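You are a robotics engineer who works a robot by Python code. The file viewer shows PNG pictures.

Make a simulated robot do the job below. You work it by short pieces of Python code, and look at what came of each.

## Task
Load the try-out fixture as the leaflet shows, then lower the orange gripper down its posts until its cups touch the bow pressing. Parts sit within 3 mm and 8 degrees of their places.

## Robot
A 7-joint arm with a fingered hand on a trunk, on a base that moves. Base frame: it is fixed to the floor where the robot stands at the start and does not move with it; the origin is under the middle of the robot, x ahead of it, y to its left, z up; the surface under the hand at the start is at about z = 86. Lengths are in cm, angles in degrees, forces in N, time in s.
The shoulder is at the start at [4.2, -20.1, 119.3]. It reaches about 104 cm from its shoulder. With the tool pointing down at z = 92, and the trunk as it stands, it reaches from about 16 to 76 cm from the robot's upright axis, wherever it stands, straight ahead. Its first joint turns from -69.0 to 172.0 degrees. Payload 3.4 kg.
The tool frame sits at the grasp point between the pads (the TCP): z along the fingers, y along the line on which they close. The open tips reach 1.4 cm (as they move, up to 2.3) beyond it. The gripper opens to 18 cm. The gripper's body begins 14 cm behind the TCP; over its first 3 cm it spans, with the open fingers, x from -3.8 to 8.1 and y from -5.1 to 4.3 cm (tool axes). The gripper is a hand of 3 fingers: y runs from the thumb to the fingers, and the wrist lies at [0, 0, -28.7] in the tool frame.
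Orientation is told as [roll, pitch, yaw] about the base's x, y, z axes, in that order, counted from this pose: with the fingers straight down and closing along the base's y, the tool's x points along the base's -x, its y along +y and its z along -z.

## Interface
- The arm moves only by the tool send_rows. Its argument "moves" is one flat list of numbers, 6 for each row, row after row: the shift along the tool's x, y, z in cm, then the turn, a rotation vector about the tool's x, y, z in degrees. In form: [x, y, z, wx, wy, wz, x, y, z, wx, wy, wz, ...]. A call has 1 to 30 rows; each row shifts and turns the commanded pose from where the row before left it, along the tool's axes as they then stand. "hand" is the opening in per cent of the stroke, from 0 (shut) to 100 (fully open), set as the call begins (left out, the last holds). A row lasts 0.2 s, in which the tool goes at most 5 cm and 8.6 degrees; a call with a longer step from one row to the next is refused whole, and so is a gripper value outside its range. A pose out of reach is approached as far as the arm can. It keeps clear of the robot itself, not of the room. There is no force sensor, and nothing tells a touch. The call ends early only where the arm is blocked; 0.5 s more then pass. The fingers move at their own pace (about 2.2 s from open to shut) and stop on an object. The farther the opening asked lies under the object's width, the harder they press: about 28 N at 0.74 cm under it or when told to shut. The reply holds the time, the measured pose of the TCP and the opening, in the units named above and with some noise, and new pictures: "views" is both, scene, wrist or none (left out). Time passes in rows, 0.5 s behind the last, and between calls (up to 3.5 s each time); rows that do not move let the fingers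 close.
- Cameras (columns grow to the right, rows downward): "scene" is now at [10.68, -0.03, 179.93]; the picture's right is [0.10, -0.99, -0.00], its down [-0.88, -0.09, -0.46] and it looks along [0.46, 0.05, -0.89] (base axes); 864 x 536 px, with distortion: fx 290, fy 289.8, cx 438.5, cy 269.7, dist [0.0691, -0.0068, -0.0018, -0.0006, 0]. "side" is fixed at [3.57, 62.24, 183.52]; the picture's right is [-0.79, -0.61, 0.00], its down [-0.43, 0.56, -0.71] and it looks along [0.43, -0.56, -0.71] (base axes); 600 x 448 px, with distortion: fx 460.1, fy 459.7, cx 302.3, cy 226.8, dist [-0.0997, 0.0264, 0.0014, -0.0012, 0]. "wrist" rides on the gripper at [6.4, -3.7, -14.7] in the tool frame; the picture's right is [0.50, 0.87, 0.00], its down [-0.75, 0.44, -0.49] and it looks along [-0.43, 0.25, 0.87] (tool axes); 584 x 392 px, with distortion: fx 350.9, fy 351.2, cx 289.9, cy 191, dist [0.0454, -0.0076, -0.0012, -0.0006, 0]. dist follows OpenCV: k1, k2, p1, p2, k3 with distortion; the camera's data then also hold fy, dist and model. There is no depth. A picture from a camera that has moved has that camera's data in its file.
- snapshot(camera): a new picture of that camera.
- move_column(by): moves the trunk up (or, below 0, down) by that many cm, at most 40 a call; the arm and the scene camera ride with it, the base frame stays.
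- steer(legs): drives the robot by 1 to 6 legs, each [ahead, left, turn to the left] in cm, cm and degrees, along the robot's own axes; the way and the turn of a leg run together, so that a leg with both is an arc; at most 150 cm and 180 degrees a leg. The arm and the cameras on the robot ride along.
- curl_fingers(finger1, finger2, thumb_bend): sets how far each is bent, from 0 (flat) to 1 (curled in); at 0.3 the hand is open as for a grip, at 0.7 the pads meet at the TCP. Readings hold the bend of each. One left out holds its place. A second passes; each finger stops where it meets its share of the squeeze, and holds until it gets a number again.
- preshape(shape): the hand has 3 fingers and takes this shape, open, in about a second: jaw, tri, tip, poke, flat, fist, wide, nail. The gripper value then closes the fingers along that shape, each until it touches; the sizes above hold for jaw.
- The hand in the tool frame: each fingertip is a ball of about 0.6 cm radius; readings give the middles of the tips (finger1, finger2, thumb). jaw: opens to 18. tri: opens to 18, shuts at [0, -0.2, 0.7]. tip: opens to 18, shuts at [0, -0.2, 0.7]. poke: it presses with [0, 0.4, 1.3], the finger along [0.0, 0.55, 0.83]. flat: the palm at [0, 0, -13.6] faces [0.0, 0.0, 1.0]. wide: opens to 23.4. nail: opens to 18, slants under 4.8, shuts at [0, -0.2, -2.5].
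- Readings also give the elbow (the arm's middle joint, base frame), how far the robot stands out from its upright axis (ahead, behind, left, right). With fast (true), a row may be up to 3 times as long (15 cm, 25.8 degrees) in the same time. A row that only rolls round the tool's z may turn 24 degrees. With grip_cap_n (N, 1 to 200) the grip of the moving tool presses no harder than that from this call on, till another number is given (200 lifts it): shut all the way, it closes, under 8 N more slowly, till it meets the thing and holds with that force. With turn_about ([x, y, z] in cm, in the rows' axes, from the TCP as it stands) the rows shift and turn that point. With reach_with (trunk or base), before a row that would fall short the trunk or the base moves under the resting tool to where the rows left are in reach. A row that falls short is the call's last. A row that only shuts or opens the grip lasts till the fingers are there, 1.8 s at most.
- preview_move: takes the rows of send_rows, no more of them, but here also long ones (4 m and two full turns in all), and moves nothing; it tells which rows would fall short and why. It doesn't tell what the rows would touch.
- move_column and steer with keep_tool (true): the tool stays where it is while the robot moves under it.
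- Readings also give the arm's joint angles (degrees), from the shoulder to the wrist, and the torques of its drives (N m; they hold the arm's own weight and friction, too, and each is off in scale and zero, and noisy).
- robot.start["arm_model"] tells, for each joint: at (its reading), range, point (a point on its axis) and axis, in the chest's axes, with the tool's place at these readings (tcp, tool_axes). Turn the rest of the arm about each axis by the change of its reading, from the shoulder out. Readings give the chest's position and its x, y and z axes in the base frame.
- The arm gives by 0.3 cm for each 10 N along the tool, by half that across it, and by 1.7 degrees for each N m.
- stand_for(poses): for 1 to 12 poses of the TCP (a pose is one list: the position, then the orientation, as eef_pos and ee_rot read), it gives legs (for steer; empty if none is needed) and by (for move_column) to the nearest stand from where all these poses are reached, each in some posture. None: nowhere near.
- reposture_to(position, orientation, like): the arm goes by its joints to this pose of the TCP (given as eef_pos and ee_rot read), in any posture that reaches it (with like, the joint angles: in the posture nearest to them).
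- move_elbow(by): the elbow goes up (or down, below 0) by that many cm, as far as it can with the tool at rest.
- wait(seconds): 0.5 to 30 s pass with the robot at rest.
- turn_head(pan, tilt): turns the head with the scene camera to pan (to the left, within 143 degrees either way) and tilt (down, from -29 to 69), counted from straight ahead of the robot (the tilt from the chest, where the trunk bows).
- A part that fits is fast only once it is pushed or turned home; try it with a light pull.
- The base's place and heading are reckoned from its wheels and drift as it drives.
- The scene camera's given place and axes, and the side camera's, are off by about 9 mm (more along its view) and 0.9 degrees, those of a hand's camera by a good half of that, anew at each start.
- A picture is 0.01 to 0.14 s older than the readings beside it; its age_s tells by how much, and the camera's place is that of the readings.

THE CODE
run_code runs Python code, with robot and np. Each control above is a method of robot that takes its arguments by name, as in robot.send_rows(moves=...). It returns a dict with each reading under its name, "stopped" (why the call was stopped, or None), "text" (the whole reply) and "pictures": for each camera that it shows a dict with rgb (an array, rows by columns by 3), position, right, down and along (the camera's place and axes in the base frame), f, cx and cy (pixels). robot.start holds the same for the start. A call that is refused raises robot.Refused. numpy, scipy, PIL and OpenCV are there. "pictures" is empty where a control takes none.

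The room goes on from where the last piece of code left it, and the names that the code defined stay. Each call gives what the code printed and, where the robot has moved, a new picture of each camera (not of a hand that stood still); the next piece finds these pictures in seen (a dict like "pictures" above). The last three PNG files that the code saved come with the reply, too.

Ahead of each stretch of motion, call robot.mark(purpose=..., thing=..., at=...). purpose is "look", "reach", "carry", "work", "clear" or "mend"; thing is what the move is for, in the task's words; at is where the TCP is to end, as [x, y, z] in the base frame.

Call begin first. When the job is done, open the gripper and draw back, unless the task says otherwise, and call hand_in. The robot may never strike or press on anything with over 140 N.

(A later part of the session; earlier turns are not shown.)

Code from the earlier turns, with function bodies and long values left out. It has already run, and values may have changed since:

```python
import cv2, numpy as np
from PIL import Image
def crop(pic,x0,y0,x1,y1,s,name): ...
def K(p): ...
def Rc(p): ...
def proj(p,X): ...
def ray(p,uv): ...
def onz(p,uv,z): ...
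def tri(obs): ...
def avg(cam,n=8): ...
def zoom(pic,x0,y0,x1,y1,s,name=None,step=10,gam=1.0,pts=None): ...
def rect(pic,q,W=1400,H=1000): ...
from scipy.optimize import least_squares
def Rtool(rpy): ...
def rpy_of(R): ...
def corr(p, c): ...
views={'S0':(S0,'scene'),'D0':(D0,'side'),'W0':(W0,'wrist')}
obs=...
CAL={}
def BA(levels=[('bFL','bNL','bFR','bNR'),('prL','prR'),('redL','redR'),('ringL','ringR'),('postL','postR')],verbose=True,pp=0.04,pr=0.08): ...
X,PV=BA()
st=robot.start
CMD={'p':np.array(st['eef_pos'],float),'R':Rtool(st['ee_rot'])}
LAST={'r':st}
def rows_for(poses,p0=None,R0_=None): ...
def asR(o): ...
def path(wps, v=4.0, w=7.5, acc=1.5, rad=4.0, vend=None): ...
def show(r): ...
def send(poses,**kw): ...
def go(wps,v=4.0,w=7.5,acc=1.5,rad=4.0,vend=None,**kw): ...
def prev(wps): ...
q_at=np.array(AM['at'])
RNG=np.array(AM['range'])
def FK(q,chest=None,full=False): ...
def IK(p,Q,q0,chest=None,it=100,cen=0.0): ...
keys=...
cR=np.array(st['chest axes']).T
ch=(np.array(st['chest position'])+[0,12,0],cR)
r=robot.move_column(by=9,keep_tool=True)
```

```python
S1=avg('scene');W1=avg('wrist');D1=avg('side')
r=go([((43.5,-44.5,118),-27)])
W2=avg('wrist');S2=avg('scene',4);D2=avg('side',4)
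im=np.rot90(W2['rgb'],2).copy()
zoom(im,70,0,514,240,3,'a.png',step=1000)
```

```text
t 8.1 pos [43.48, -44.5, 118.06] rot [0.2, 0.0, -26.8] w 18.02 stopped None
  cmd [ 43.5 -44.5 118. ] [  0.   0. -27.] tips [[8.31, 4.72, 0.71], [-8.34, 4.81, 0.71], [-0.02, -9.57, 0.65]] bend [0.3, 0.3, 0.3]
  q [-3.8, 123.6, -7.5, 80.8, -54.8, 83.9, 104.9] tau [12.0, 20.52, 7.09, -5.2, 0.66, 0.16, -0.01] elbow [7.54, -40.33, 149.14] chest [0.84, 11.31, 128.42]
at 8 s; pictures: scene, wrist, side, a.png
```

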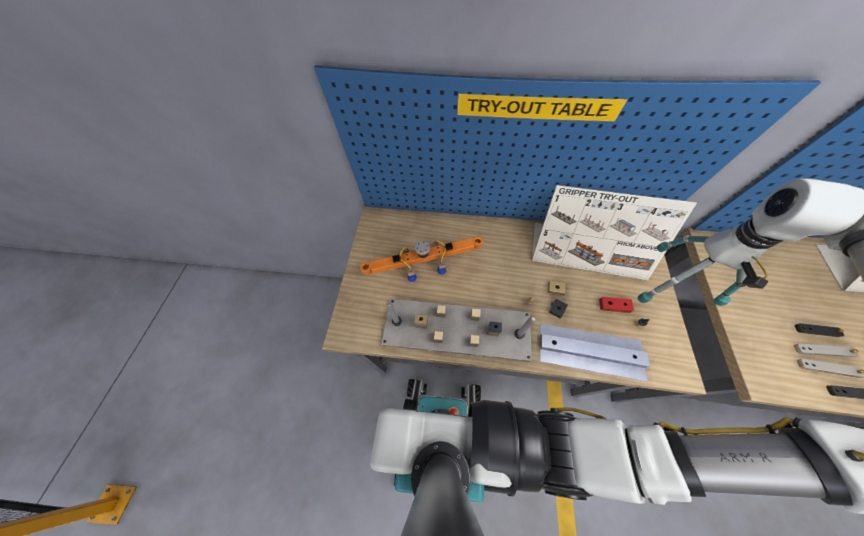

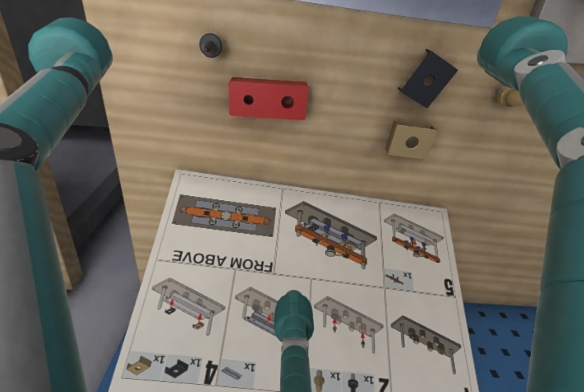

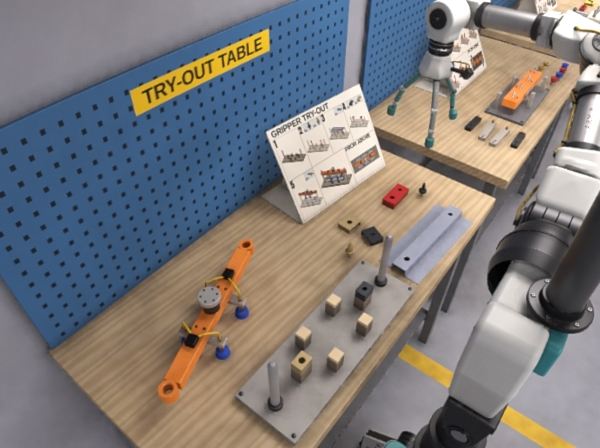

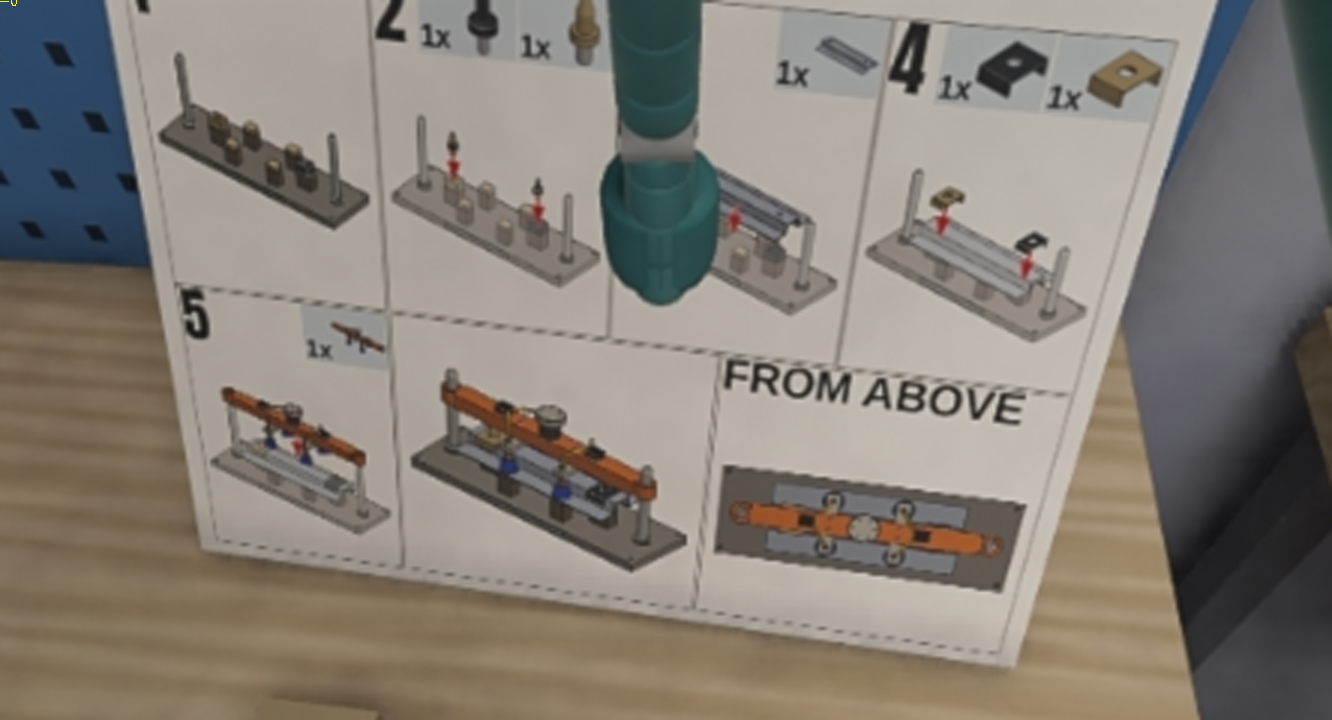

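```python
a=zoom(im,190,0,280,100,8,step=1000);b=zoom(im,350,0,470,120,7,step=1000)
Image.fromarray(np.hstack([a,b[:800]])).save('a.png')
a=zoom(im,200,115,305,195,8,step=1000);b=zoom(im,305,135,415,215,8,step=1000)
Image.fromarray(np.hstack([a,b])).save('b.png')
zoom(W2,185,0,535,170,4,'c.png')
```

```text
at 8 s; pictures: a.png, b.png, c.png
```

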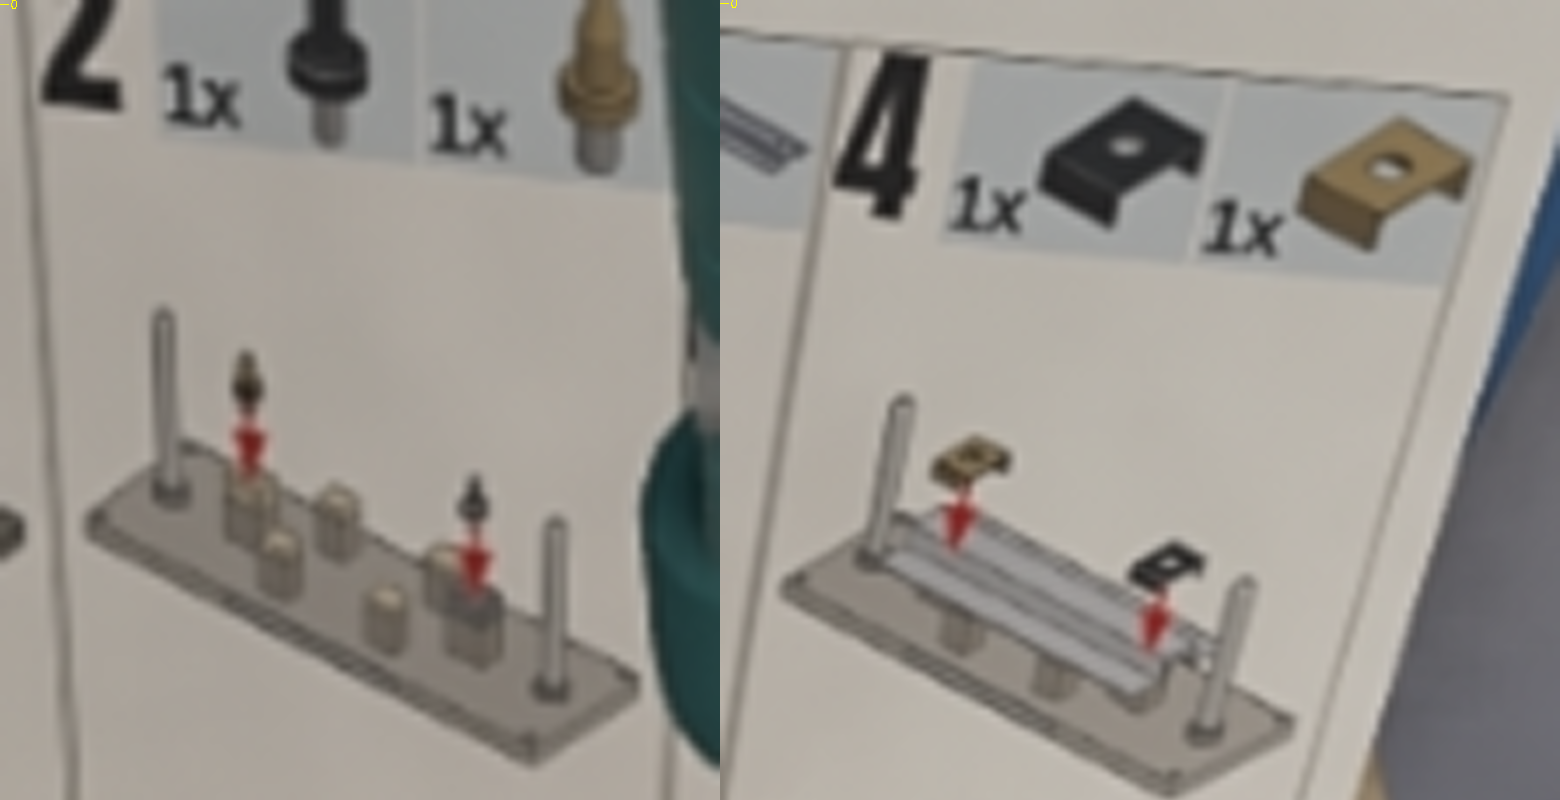

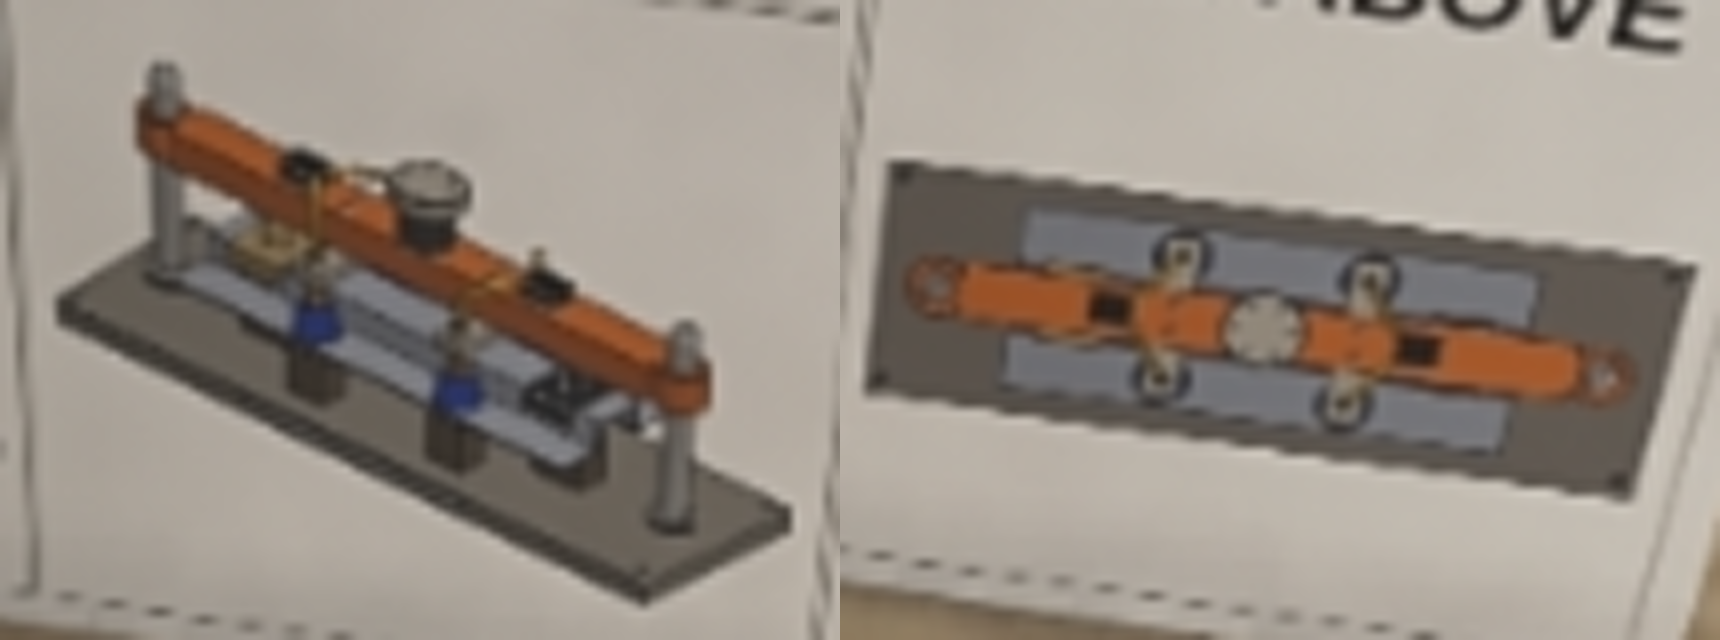

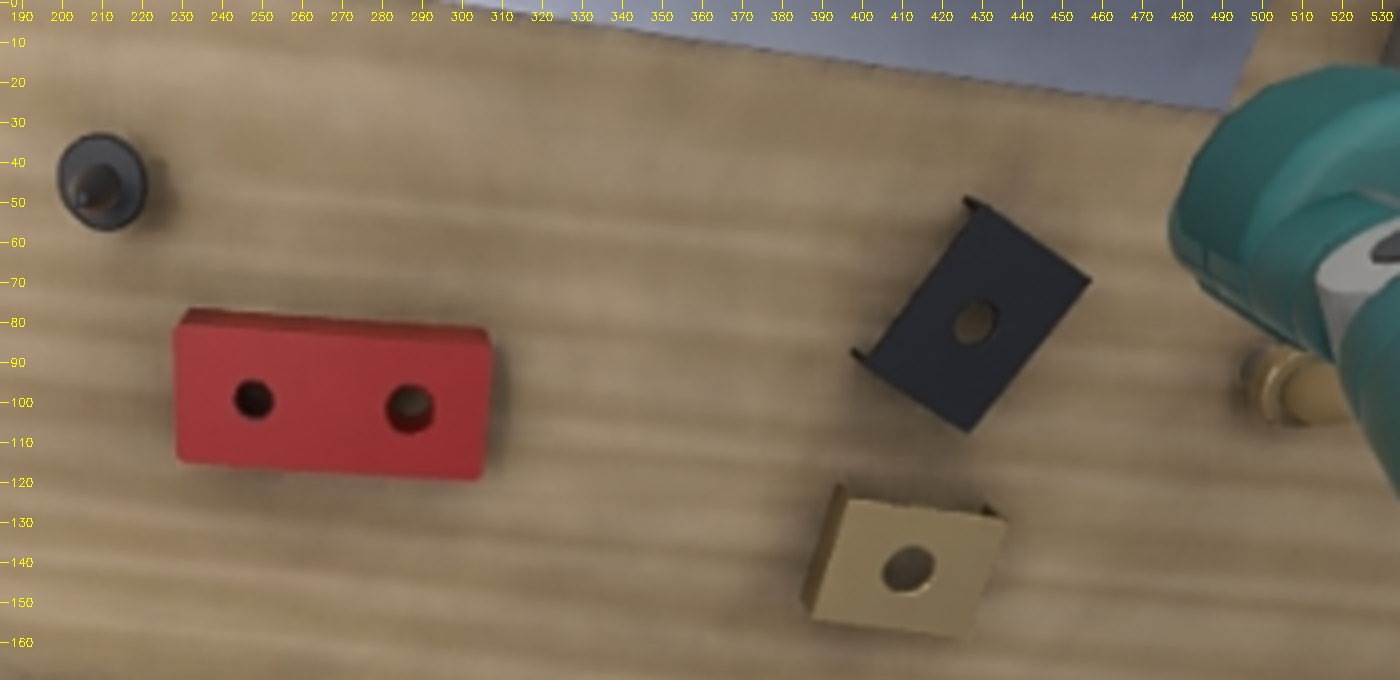

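```python
from scipy.ndimage import map_coordinates, gaussian_filter
def circ(p,C,r,span=0.35,sign=0,n=48,arc=None,ch=None,it=2,fixr=False):
    # fit a horizontal circle at height C[2]; returns centre, radius, rms, pixel centre
    im=p['rgb'].astype(float); C=np.array(C,float)
    ang=np.linspace(0,2*np.pi,n,endpoint=False) if arc is None else np.radians(np.linspace(arc[0],arc[1],n))
    for k in range(it):
        E=[]
        for a in ang:
            rr=np.linspace(max(r-span,0.02),r+span,41); d=np.array([np.cos(a),np.sin(a),0])
            uv=proj(p,C+rr[:,None]*d)
            if uv.min()<1 or uv[:,0].max()>im.shape[1]-2 or uv[:,1].max()>im.shape[0]-2: continue
            prof=np.array([map_coordinates(im[:,:,c],[uv[:,1],uv[:,0]],order=1) for c in range(3)])
            g=np.gradient(gaussian_filter(prof,(0,2),mode='nearest'),axis=1)
            s=np.linalg.norm(g,axis=0) if sign==0 else np.maximum(sign*g.mean(0),0)
            j=s.argmax()
            if j in(0,40): continue
            w=np.maximum(s-0.6*s[j],0)*(np.abs(np.arange(41)-j)<8)
            E.append(C+d*(w@rr/w.sum()))
        E=np.array(E)
        f=lambda x:np.linalg.norm(E[:,:2]-x[:2],axis=1)-(r if fixr else x[2])
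        s=least_squares(f,[C[0],C[1],r],loss='cauchy',f_scale=0.03)
        C[:2]=s.x[:2]; r=r if fixr else s.x[2]; span*=0.75
    return C,r,np.median(np.abs(s.fun)),proj(p,C)[0],proj(p,E)
def cp(p,cam): return corr(p,CAL[cam])
VS={'S0':(0.2,0.2),'W0':(0.2,0.2)}
def BA(levels=[('bFL','bNL','bFR','bNR'),('prL','prR'),('redL','redR'),('ringL','ringR'),('postL','postR'),('seatB','seatK'),('clipB','clipK')],verbose=True,pp=0.04,pr=0.08,extra=None,only=None):
    names=[n for n in obs if len(obs[n])>=2]
    vn=list(views)
    X0=[tri([(cp(*views[v]),uv) for v,uv in obs[n].items()])[0] for n in names]
    cams=['scene','side','wrist']
    def unpack(x):
        C={c:x[6*i:6*i+6] for i,c in enumerate(cams)}
        V={v:x[18+6*i:24+6*i] for i,v in enumerate(vn)}
        X={n:x[18+6*len(vn)+3*i:21+6*len(vn)+3*i] for i,n in enumerate(names)}
        return C,V,X
    vis={v:[n for n in names if v in obs[n]] for v in vn}
    def res(x):
        C,V,X=unpack(x); r=[]
        for v in vn:
            ns=vis[v]
            if ns: r+=list(((proj(corr(views[v][0],C[views[v][1]]+V[v]),[X[n] for n in ns])-np.array([obs[n][v] for n in ns]))/(0.4 if views[v][1]=='wrist' else 0.25)).ravel())
            a,b=VS.get(v,(pp,pr))
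            r+=list(V[v]/(np.array([a]*3+[b]*3) if views[v][1]!='side' else 0.001))
        for c in cams:
            s=0.55 if c=='wrist' else 1
            r+=list(C[c]/(s*np.array([.6,.6,1.0,.6,.6,.6])))
        for L in levels:
            L=[n for n in L if n in X]
            if len(L)>1:
                z=np.array([X[n][2] for n in L]); r+=list((z-z.mean())/0.03)
        if extra: r+=list(extra(C,X))
        return np.array(r)
    x0=np.r_[np.concatenate([CAL[c] for c in cams]),np.zeros(6*len(vn)),np.ravel(X0)]
    s=least_squares(res,x0,loss='soft_l1',f_scale=2,max_nfev=30)
    C,V,X=unpack(s.x)
    CAL.update(C)
    cov=np.linalg.inv(s.jac.T@s.jac); sd=unpack(np.sqrt(np.diag(cov)))
    pv={v:corr(views[v][0],C[views[v][1]]+V[v]) for v in vn}
    if verbose:
        print('cost',round(s.cost,1),'n',len(s.fun)-len(x0))
        for c in cams: print(c,C[c].round(2),sd[0][c].round(2))
        for v in vn:
            if views[v][1]!='side': print('  ',v,V[v].round(2))
        for n in names:
            if only is None or n in only: print(n,X[n].round(2),sd[2][n].round(2),' '.join(v+':%.1f,%.1f'%tuple(proj(pv[v],X[n])[0]-obs[n][v]) for v in obs[n]))
    return X,pv
RAD={'seatB':0.7,'seatK':0.55,'clipB':0.85,'clipK':0.7,'prL':0.85,'prR':0.7,'redL':0.8,'redR':0.65,'bFL':0.5,'bNL':0.5,'bFR':0.5,'bNR':0.5}
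def autoadd(v,p,cam,names,store=True):
    views[v]=(p,cam); q=cp(p,cam)
    for n in names:
        try:
            C,r,e,uv,_=circ(q,X[n],RAD[n],span=0.5,it=3)
            print(v,n,(C-X[n]).round(2),round(r,2),round(e,3),uv.round(1))
            if store: obs[n][v]=tuple(uv)
        except Exception as ex: print(v,n,'fail')
autoadd('W1',W1,'wrist',['clipB','clipK','seatK','bFR'])
autoadd('W2',W2,'wrist',['clipB','clipK','redL','redR'])
autoadd('S2',S2,'scene',list(RAD))
zoom(S2,350,228,660,385,5,'a.png',pts=[obs[n]['S2'] for n in obs if 'S2' in obs[n]])
```

```text
W1 clipB [ 0.18 -0.03  0.  ] 0.83 0.019 [203.  122.3]
W1 clipK [ 0.22 -0.01  0.  ] 0.7 0.015 [228.4  71.1]
W1 seatK [ 0.24 -0.04  0.  ] 0.56 0.017 [437.4  98.4]
W1 bFR [ 0.21 -0.03  0.  ] 0.5 0.017 [316.8  90. ]
W2 clipB [0.37 0.25 0.  ] 0.85 0.019 [411.6 142. ]
W2 clipK [0.39 0.11 0.  ] 0.59 0.023 [427.9  80.5]
W2 redL [0.32 0.3  0.  ] 0.8 0.012 [287.1 101.8]
W2 redR [0.29 0.3  0.  ] 0.61 0.011 [248.   99.5]
S2 seatB [0.   0.04 0.  ] 0.64 0.043 [420.5 318.4]
S2 seatK [-0.02  0.05  0.  ] 0.49 0.052 [495.3 326. ]
S2 clipB [ 0.03 -0.03  0.  ] 0.74 0.045 [557.  286.5]
S2 clipK [-0.01 -0.03  0.  ] 0.66 0.036 [558.6 307.5]
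S2 prL [ 0.02 -0.01  0.  ] 0.77 0.025 [553.9 342. ]
S2 prR [-0.01 -0.03  0.  ] 0.58 0.038 [634.5 356.4]
S2 redL [-0.02  0.07  0.  ] 0.68 0.051 [609.7 302.5]
S2 redR [-0.07  0.03  0.  ] 0.49 0.038 [624.9 303.9]
S2 bFL [-0.01  0.04  0.  ] 0.46 0.036 [392.  300.8]
S2 bNL [0.05 0.07 0.  ] 0.44 0.034 [384.1 341. ]
S2 bFR [-0.05  0.    0.  ] 0.36 0.086 [526.5 314.3]
S2 bNR [-0.06  0.04  0.  ] 0.43 0.027 [527.9 356.9]
at 8 s; pictures: a.png
```

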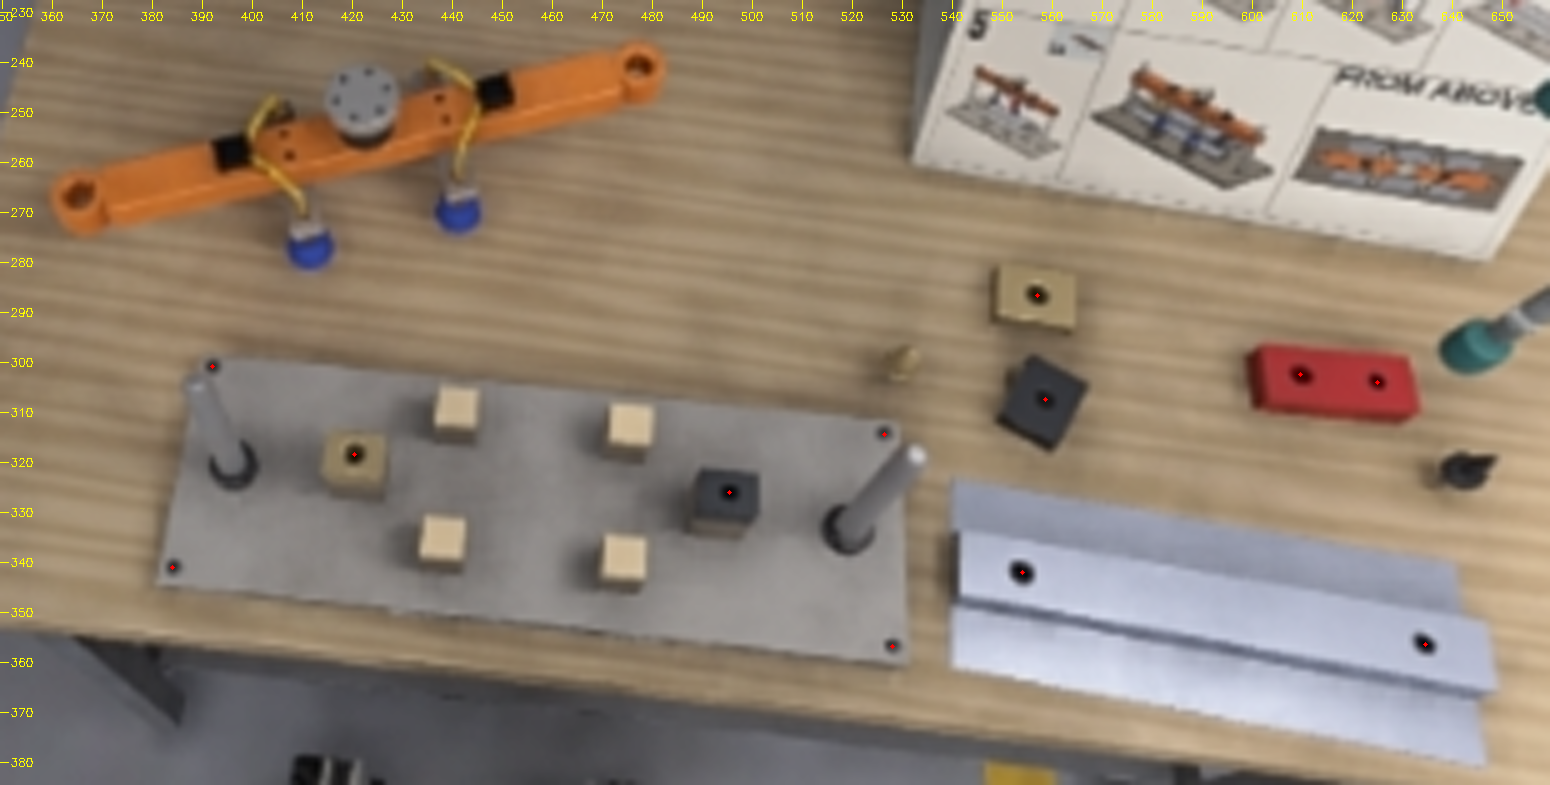

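```python
obs['postL']['S2']=(388.6,304.7);obs['postR']['S2']=(533,318.5);obs['ringL']['S2']=(365.2,266.2);obs['ringR']['S2']=(477.6,240.6);obs['flange']['S2']=(422.3,246.6)
obs['postR']['W1']=(406.2,81.0)
obs['clipK']['W2']=(428.6,80.0)
obs['pinKtip']={'W2':(205,49.2),'S2':(647.8,319.5),'S0':(628.5,321.3)}
obs['pinKcol']={'W2':(209.8,44.8),'S2':(642.6,321.6),'S0':(622.9,323.8)}
X,PV=BA()
def chest(): r=LAST['r']; return (np.array(r['chest position']),np.array(r['chest axes']).T)
q1,e=IK(np.array([42.6,-53.5,102]),asR(30),[100,75,-92,72,-88,92,45],chest(),it=60,cen=0.05); print(q1.round(0),e)
q0=np.array(LAST['r']['joint angles'])
for t in np.linspace(0,1,6):
    p,Q,pts,_=FK(q0+(q1-q0)*t,chest(),True); print('    ',p.round(0),rpy_of(Q).round(0),pts[3].round(0))
zoom(D2,405,175,440,205,20,'a.png',step=5,pts=proj(PV['D0'],[X['pinKtip'],X['pinKcol']]))
```

```text
cost 22.4 n 103
scene [-0.11  0.85  0.35 -0.28 -0.11  0.25] [0.34 0.39 0.48 0.25 0.2  0.22]
side [ 0.13 -0.12  0.28  0.67  0.09 -0.38] [0.43 0.43 0.62 0.18 0.19 0.25]
wrist [-0.33  0.3   0.02 -0.26  0.5   0.12] [0.26 0.28 0.42 0.23 0.28 0.2 ]
   S0 [ 0.08  0.04 -0.06  0.04 -0.06  0.06]
   W0 [-0.11  0.09  0.06 -0.12  0.03  0.06]
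   W1 [ 0.    0.01 -0.   -0.02  0.03 -0.  ]
   W2 [-0.   -0.01 -0.    0.02 -0.01 -0.  ]
   S2 [-0.    0.    0.   -0.01  0.01 -0.  ]
bFL [41.98 33.64 87.98] [0.44 0.45 0.55] S0:0.0,0.1 D0:-0.1,0.0 S2:0.1,-0.1
bNL [27.13 33.76 87.98] [0.39 0.43 0.55] S0:0.0,0.0 D0:-0.1,0.0 S2:0.1,0.1
bFR [ 41.59 -15.2   87.97] [0.34 0.27 0.55] S0:0.1,-0.1 D0:0.1,-0.0 W0:0.2,0.1 W1:0.1,0.0 S2:0.0,-0.1
bNR [ 26.78 -15.03  87.98] [0.29 0.25 0.55] S0:0.0,-0.0 D0:0.1,0.1 S2:0.0,-0.1
seatB [34.39 21.69 94.16] [0.37 0.37 0.52] S0:-0.1,0.1 D0:-0.0,-0.1 S2:0.0,-0.0
seatK [34.24 -3.29 94.16] [0.32 0.28 0.52] S0:-0.1,-0.1 D0:-0.1,0.0 W0:-0.2,-0.1 W1:0.2,-0.0 S2:0.1,-0.0
postL [ 34.46  30.71 105.14] [0.37 0.41 0.48] S0:-0.2,-0.2 D0:0.3,0.1 S2:0.1,-0.4
postR [ 34.19 -12.29 105.15] [0.29 0.25 0.48] S0:0.1,0.3 D0:-0.1,-0.2 W0:0.0,-0.0 S2:-0.3,0.2 W1:-0.1,0.1
clipB [ 53.67 -26.82  87.68] [0.4  0.29 0.57] S0:-0.0,-0.1 D0:0.2,0.0 W0:-0.1,0.2 W1:0.0,0.3 W2:-0.1,-0.2 S2:-0.0,0.1
clipK [ 45.41 -26.66  87.68] [0.35 0.27 0.57] D0:-0.0,0.0 W0:-0.0,0.0 W1:-0.0,-0.2 W2:0.1,0.1 S2:-0.0,0.0
prL [ 32.54 -23.8   88.17] [0.31 0.25 0.59] S0:0.1,0.1 D0:-0.1,-0.0 S2:-0.0,0.1
prR [ 30.7  -48.77  88.17] [0.31 0.3  0.59] S0:0.1,-0.1 D0:0.1,-0.1 S2:-0.1,0.1
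redL [ 48.91 -44.29  88.29] [0.38 0.28 0.6 ] S0:-0.1,-0.1 D0:0.0,-0.1 W2:0.0,-0.1 S2:0.1,0.0
redR [ 48.9  -49.29  88.29] [0.39 0.3  0.6 ] S0:0.0,0.0 D0:-0.0,0.1 W2:-0.1,-0.0 S2:-0.0,-0.0
ringL [51.77 44.24 94.69] [0.48 0.52 0.54] S0:-0.1,-0.1 D0:-0.0,-0.1 S2:-0.1,0.2
ringR [66.91  3.94 94.69] [0.47 0.38 0.54] S0:0.2,-0.3 D0:-0.0,0.0 W0:0.3,-0.8 S2:-0.1,-0.2
flange [59.44 24.   99.11] [0.46 0.43 0.52] S0:0.2,0.3 D0:-0.0,0.1 W0:-0.1,0.6 S2:-0.1,0.1
pinKtip [ 42.83 -53.74  91.2 ] [0.36 0.3  0.65] W2:-0.1,-0.2 S2:0.1,-0.2 S0:-0.3,-0.1
pinKcol [ 42.79 -53.68  88.48] [0.37 0.31 0.66] W2:0.1,0.3 S2:0.0,0.2 S0:0.1,0.1
[ 96.  87. -92.  71. -91.  93.  43.] 4.2898252736911604e-14
     [ 43. -44. 118.] [  0.  -0. -27.] [  8. -41. 149.]
     [ 37. -52. 116.] [  2.  -2. -24.] [  1. -43. 144.]
     [ 34. -56. 111.] [  4.  -2. -16.] [ -2. -45. 138.]
     [ 34. -56. 105.] [ 6. -2. -3.] [ -1. -47. 133.]
     [ 38. -54. 102.] [ 5. -2. 13.] [  3. -47. 129.]
     [ 43. -53. 102.] [-0. -0. 30.] [  8. -47. 129.]
at 8 s; pictures: a.png
```

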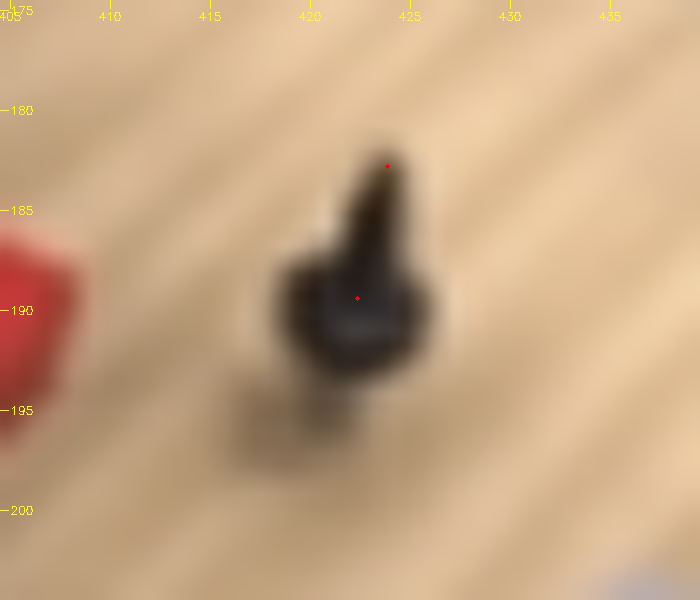

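```python
r=robot.reposture_to(position=[42.8,-53.7,102],orientation=[0,0,30],like=[98,85,-92,71,-89,93,44])
CMD['p']=np.array([42.8,-53.7,102.]);CMD['R']=asR(30);show(r)
W3=avg('wrist',6)
_=prev([((42.8,-53.7,89.5),30),((42.8,-53.7,98),30),((43,-12,100),30),((34.2,-3.3,99),30),((34.2,-3.3,96),30),((36,-3.3,104),30),((46.4,-16.4,96),30),((46.4,-16.4,89),30),((44,0,100),30),((34,21.8,99),35),((34,21.8,96),35),((34,21.8,110),35),((31,-20,110),30),((31,-36,88),26)])
```

```text
t 12.3 pos [42.72, -53.74, 101.9] rot [0.1, 0.1, 29.7] w 18.02 stopped None
  cmd [ 42.8 -53.7 102. ] [ 0.  0. 30.] tips [[8.31, 4.72, 0.71], [-8.34, 4.81, 0.71], [-0.02, -9.57, 0.65]] bend [0.3, 0.3, 0.3]
  q [66.0, 87.0, -58.9, 71.3, -93.5, 95.2, 44.0] tau [11.86, 10.49, 8.67, -0.47, 0.5, 0.14, -0.05] elbow [7.73, -46.34, 128.37] chest [0.89, 11.23, 128.62]
every row is in reach
fingertips at the last pose, as now bent (base frame): [[21.4, -35.3, 87.3], [36.4, -28.1, 87.3], [35.2, -44.6, 87.3]]
at 12 s; pictures: scene, wrist, side
```

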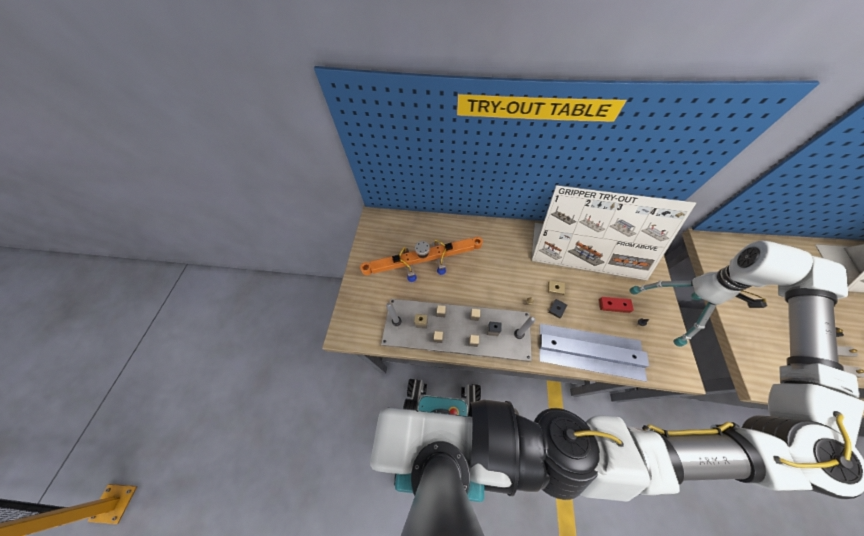

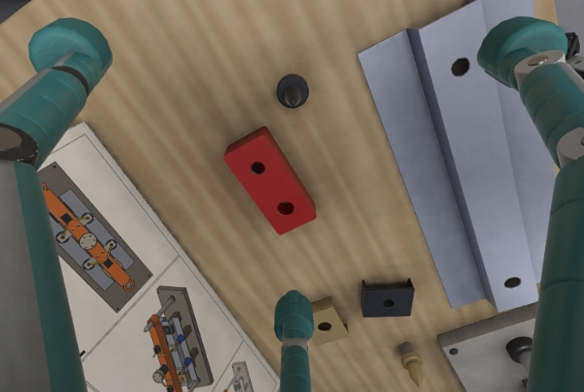

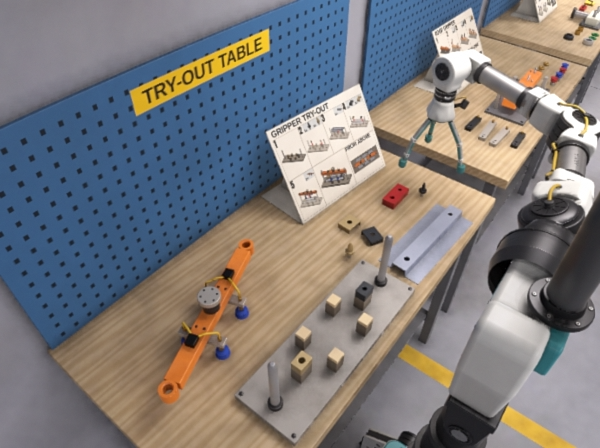

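```python
autoadd('W3',W3,'wrist',['clipB','clipK','redL','redR','prL','prR','bFR'])
q=cp(W3,'wrist')
a=zoom(W3,268,66,318,116,14,gam=0.6,step=5,pts=proj(q,[X['pinKtip'],X['pinKcol']]));b=zoom(W3,388,338,438,388,14,step=5)
Image.fromarray(np.hstack([a,b])).save('a.png')
zoom(W3,300,0,584,392,3,'b.png',pts=[obs[n]['W3'] for n in obs if 'W3' in obs[n]],step=20)
```

```text
W3 clipB [-0.35 -0.17  0.  ] 0.8 0.015 [324.2 326.2]
W3 clipK [-0.3 -0.1  0. ] 0.63 0.018 [387.8 303. ]
W3 redL [-0.32 -0.15  0.  ] 0.78 0.015 [285.2 207.7]
W3 redR [-0.34 -0.09  0.  ] 0.61 0.011 [257.5 167.5]
W3 prL [-0.4   0.22  0.  ] 0.82 0.017 [512.1 282.2]
W3 prR [-0.31  0.11  0.  ] 0.68 0.009 [460.1  66.8]
W3 bFR [-0.4   0.17  0.  ] 0.57 0.039 [453.6 351.3]
at 12 s; pictures: a.png, b.png
```

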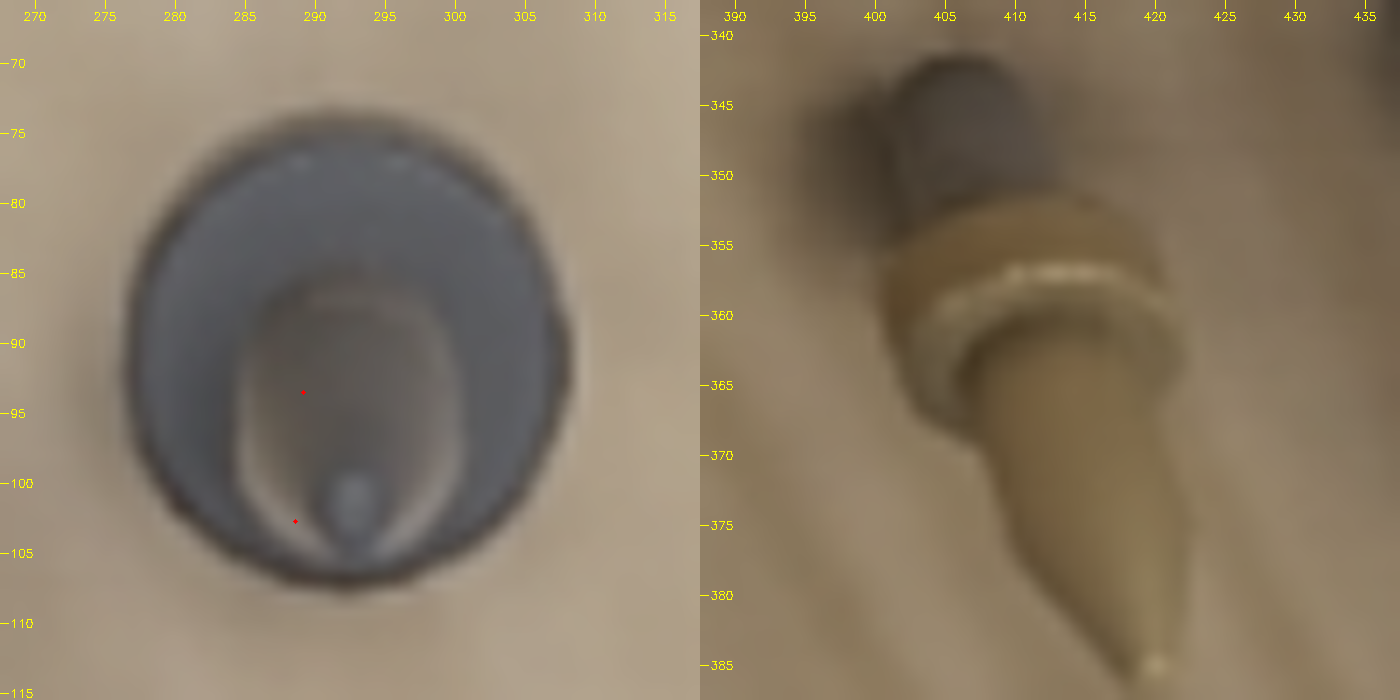

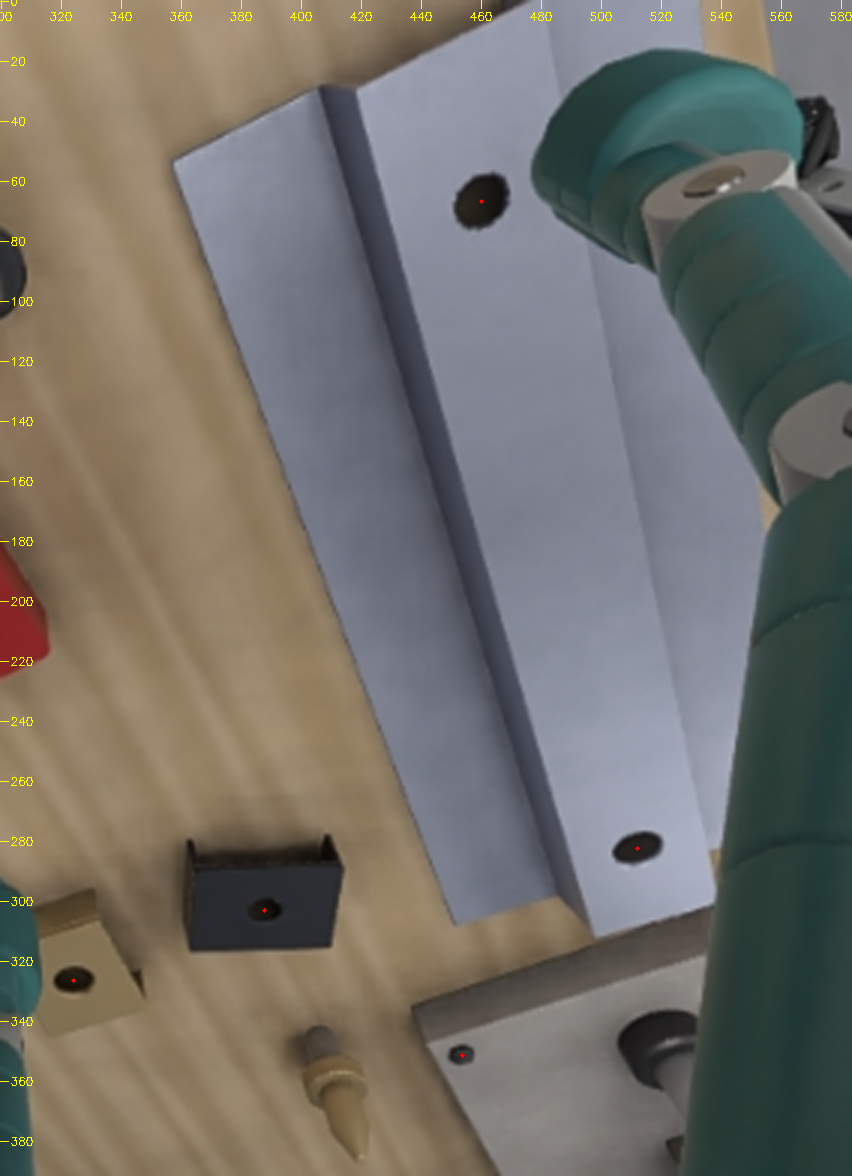

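```python
obs['pinKtip']['W3']=(292.7,101.5); obs['pinKcol']['W3']=(292.4,92.2); obs['pinKtip']['D0']=(423.8,182.8)
obs['pinBtip']={'W3':(420,385.5),'W0':(291.2,126.3),'D0':(350,243.5)}
obs['pinBcol']={'W3':(412.7,363.5),'W0':(291,119.7)}
obs['plFRb']={'W3':(437,335),'W0':(306.5,90)}
del obs['plFRb']
X,PV=BA()
q=PV['W3']
def zof(p,uv,xy):
    d=ray(p,uv)[0]; t=(np.array(xy)-p['position'][:2])@d[:2]/(d[:2]@d[:2]); return (p['position']+t*d).round(2)
for n,uv in dict(foot=(406,345),colbot=(411,358),coltop=(412.7,363.5),cyl_end=(416,375),tip=(420,386)).items(): print(n,zof(q,uv,X['pinBtip'][:2]))
print('K collar',circ(q,X['pinKcol'],1.25,span=0.3,arc=(-40,160))[:3])
print('pressing flange corners',tri([(q,(357.3,53.5)),(PV['S2'],(641,340.5))]),tri([(q,(451.3,308)),(PV['W2'],(492,27.3)),(PV['W1'],(293.2,53))]))
```

```text
cost 31.2 n 127
scene [ 0.01  0.9   0.5  -0.26  0.02  0.44] [0.29 0.35 0.43 0.21 0.17 0.17]
side [ 0.13 -0.44  0.62  0.61  0.23 -0.22] [0.33 0.4  0.48 0.17 0.13 0.2 ]
wrist [-0.32  0.15 -0.12 -0.25  0.16  0.3 ] [0.15 0.22 0.36 0.15 0.19 0.15]
   S0 [ 0.07  0.06 -0.11  0.03 -0.06  0.06]
   W0 [-0.08  0.09  0.06 -0.09  0.1   0.05]
   W1 [ 0.02  0.01 -0.01 -0.01  0.09  0.  ]
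   W2 [-0.01 -0.01  0.02  0.03 -0.05 -0.  ]
   S2 [-0.    0.    0.   -0.01  0.01 -0.  ]
   W3 [-0.01  0.01 -0.01 -0.02 -0.04  0.01]
bFL [42.07 33.28 88.07] [0.26 0.28 0.43] S0:0.0,0.1 D0:-0.1,0.0 S2:0.0,-0.1
bNL [27.25 33.45 88.07] [0.27 0.27 0.43] S0:0.0,0.1 D0:-0.1,-0.0 S2:0.1,0.1
bFR [ 41.48 -15.45  88.06] [0.15 0.15 0.43] S0:0.1,-0.0 D0:0.1,-0.0 W0:0.1,0.1 W1:0.2,-0.0 S2:0.0,-0.1 W3:-0.1,0.0
bNR [ 26.71 -15.22  88.07] [0.17 0.16 0.43] S0:0.0,-0.0 D0:0.1,0.1 S2:0.1,-0.1
seatB [34.44 21.38 94.25] [0.23 0.23 0.42] S0:-0.1,0.1 D0:-0.0,-0.0 S2:0.1,-0.0
seatK [34.2  -3.53 94.25] [0.17 0.17 0.42] S0:-0.1,-0.1 D0:-0.1,0.0 W0:-0.2,-0.1 W1:0.3,-0.1 S2:0.2,-0.0
postL [ 34.54  30.38 105.24] [0.24 0.25 0.41] S0:-0.2,-0.2 D0:0.3,0.1 S2:0.1,-0.4
postR [ 34.09 -12.5  105.25] [0.15 0.14 0.41] S0:0.1,0.3 D0:-0.1,-0.2 W0:-0.1,0.0 S2:-0.4,0.2 W1:-0.1,0.0
clipB [ 53.57 -27.15  87.62] [0.13 0.14 0.43] S0:-0.0,-0.1 D0:0.1,0.1 W0:-0.3,0.1 W1:-0.0,0.2 W2:-0.2,-0.2 S2:-0.0,0.1 W3:0.2,0.2
clipK [ 45.31 -26.95  87.63] [0.13 0.13 0.43] D0:-0.1,0.2 W0:-0.3,0.1 W1:-0.1,-0.1 W2:-0.1,0.1 S2:-0.1,0.0 W3:0.3,-0.0
prL [ 32.41 -23.98  88.29] [0.15 0.14 0.42] S0:0.0,0.1 D0:-0.1,-0.0 S2:-0.1,0.1 W3:-0.0,-0.0
prR [ 30.5  -48.88  88.28] [0.14 0.13 0.42] S0:-0.0,-0.1 D0:0.1,-0.2 S2:-0.2,-0.0 W3:0.1,-0.1
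redL [ 48.75 -44.62  88.19] [0.12 0.12 0.43] S0:-0.1,-0.1 D0:-0.0,0.1 W2:-0.3,-0.1 S2:0.1,0.1 W3:0.1,0.2
redR [ 48.71 -49.6   88.2 ] [0.12 0.12 0.43] S0:0.0,0.1 D0:-0.0,0.2 W2:-0.2,-0.1 S2:-0.1,0.0 W3:-0.1,0.1
ringL [51.89 43.81 94.75] [0.28 0.31 0.45] S0:-0.1,-0.1 D0:0.0,-0.1 S2:-0.1,0.2
ringR [66.84  3.54 94.75] [0.2  0.21 0.45] S0:0.2,-0.3 D0:-0.0,0.0 W0:0.3,-0.8 S2:-0.1,-0.2
flange [59.47 23.58 99.15] [0.23 0.25 0.44] S0:0.3,0.3 D0:-0.0,0.1 W0:-0.1,0.7 S2:-0.1,0.1
pinKtip [ 42.57 -53.93  91.29] [0.12 0.12 0.43] W2:0.2,-0.3 S2:0.2,-0.2 S0:-0.3,-0.0 W3:-0.2,-0.1 D0:0.2,-0.1
pinKcol [ 42.55 -53.9   88.54] [0.12 0.12 0.44] W2:0.4,0.4 S2:0.1,0.1 S0:0.1,0.1 W3:0.1,-0.1
pinBtip [ 46.65 -16.58  91.41] [0.15 0.15 0.43] W3:-0.1,-0.2 W0:0.6,-0.0 D0:-0.0,-0.4
pinBcol [ 46.64 -16.64  88.69] [0.15 0.16 0.44] W3:-0.2,0.2 W0:0.1,-0.3
foot [ 46.66 -16.58  85.98]
colbot [ 46.6  -16.57  87.88]
coltop [ 46.62 -16.57  88.63]
cyl_end [ 46.69 -16.58  90.12]
tip [ 46.66 -16.58  91.49]
K collar (array([ 42.55428706, -53.9273731 ,  88.54056872]), np.float64(1.2850247136785755), np.float64(0.008598699943400567))
pressing flange corners (array([ 36.67642393, -53.3809994 ,  86.2316034 ]), [array([ 0.3, -0.5]), array([-0.1, -0.1])]) (array([ 39.27350836, -20.39992504,  86.04075881]), [array([0.1, 0.2]), array([-0.4,  0.1]), array([0.2, 0. ])])
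at 12 s; pictures: none, as the robot has not moved
```

```python
r=go([((42.58,-53.9,94.2),30)],v=1.2,acc=0.6,hand=22)
W4=avg('wrist',6);D4=avg('side',6);S4=avg('scene',4)
q=cp(W4,'wrist')
def tipsW(r=None):
    r=r or LAST['r']; return np.array(r['eef_pos'])+np.array(r['fingertips'])@Rtool(r['ee_rot']).T
zoom(W4,150,60,440,330,4,'a.png',pts=np.r_[proj(q,[X['pinKtip'],X['pinKcol']]),proj(q,tipsW())])
zoom(D4,395,120,465,205,12,'b.png',pts=proj(cp(D4,'side'),np.r_[tipsW(),tipsW()-[0,0,0.7]]))
```

```text
t 14.6 pos [42.55, -53.88, 94.16] rot [0.1, 0.1, 29.7] w 4.02 stopped None
  cmd [ 42.58 -53.9   94.2 ] [ 0.  0. 30.] tips [[2.21, 1.36, 0.75], [-2.2, 1.25, 0.68], [-0.02, -2.4, 0.64]] bend [0.61, 0.61, 0.61]
  q [58.4, 86.9, -63.2, 70.7, -90.0, 83.9, 43.7] tau [10.84, 13.94, 8.52, -0.87, 0.67, -0.02, -0.07] elbow [7.56, -46.33, 127.17] chest [0.86, 11.22, 128.62]
at 15 s; pictures: scene, wrist, side, a.png, b.png
```

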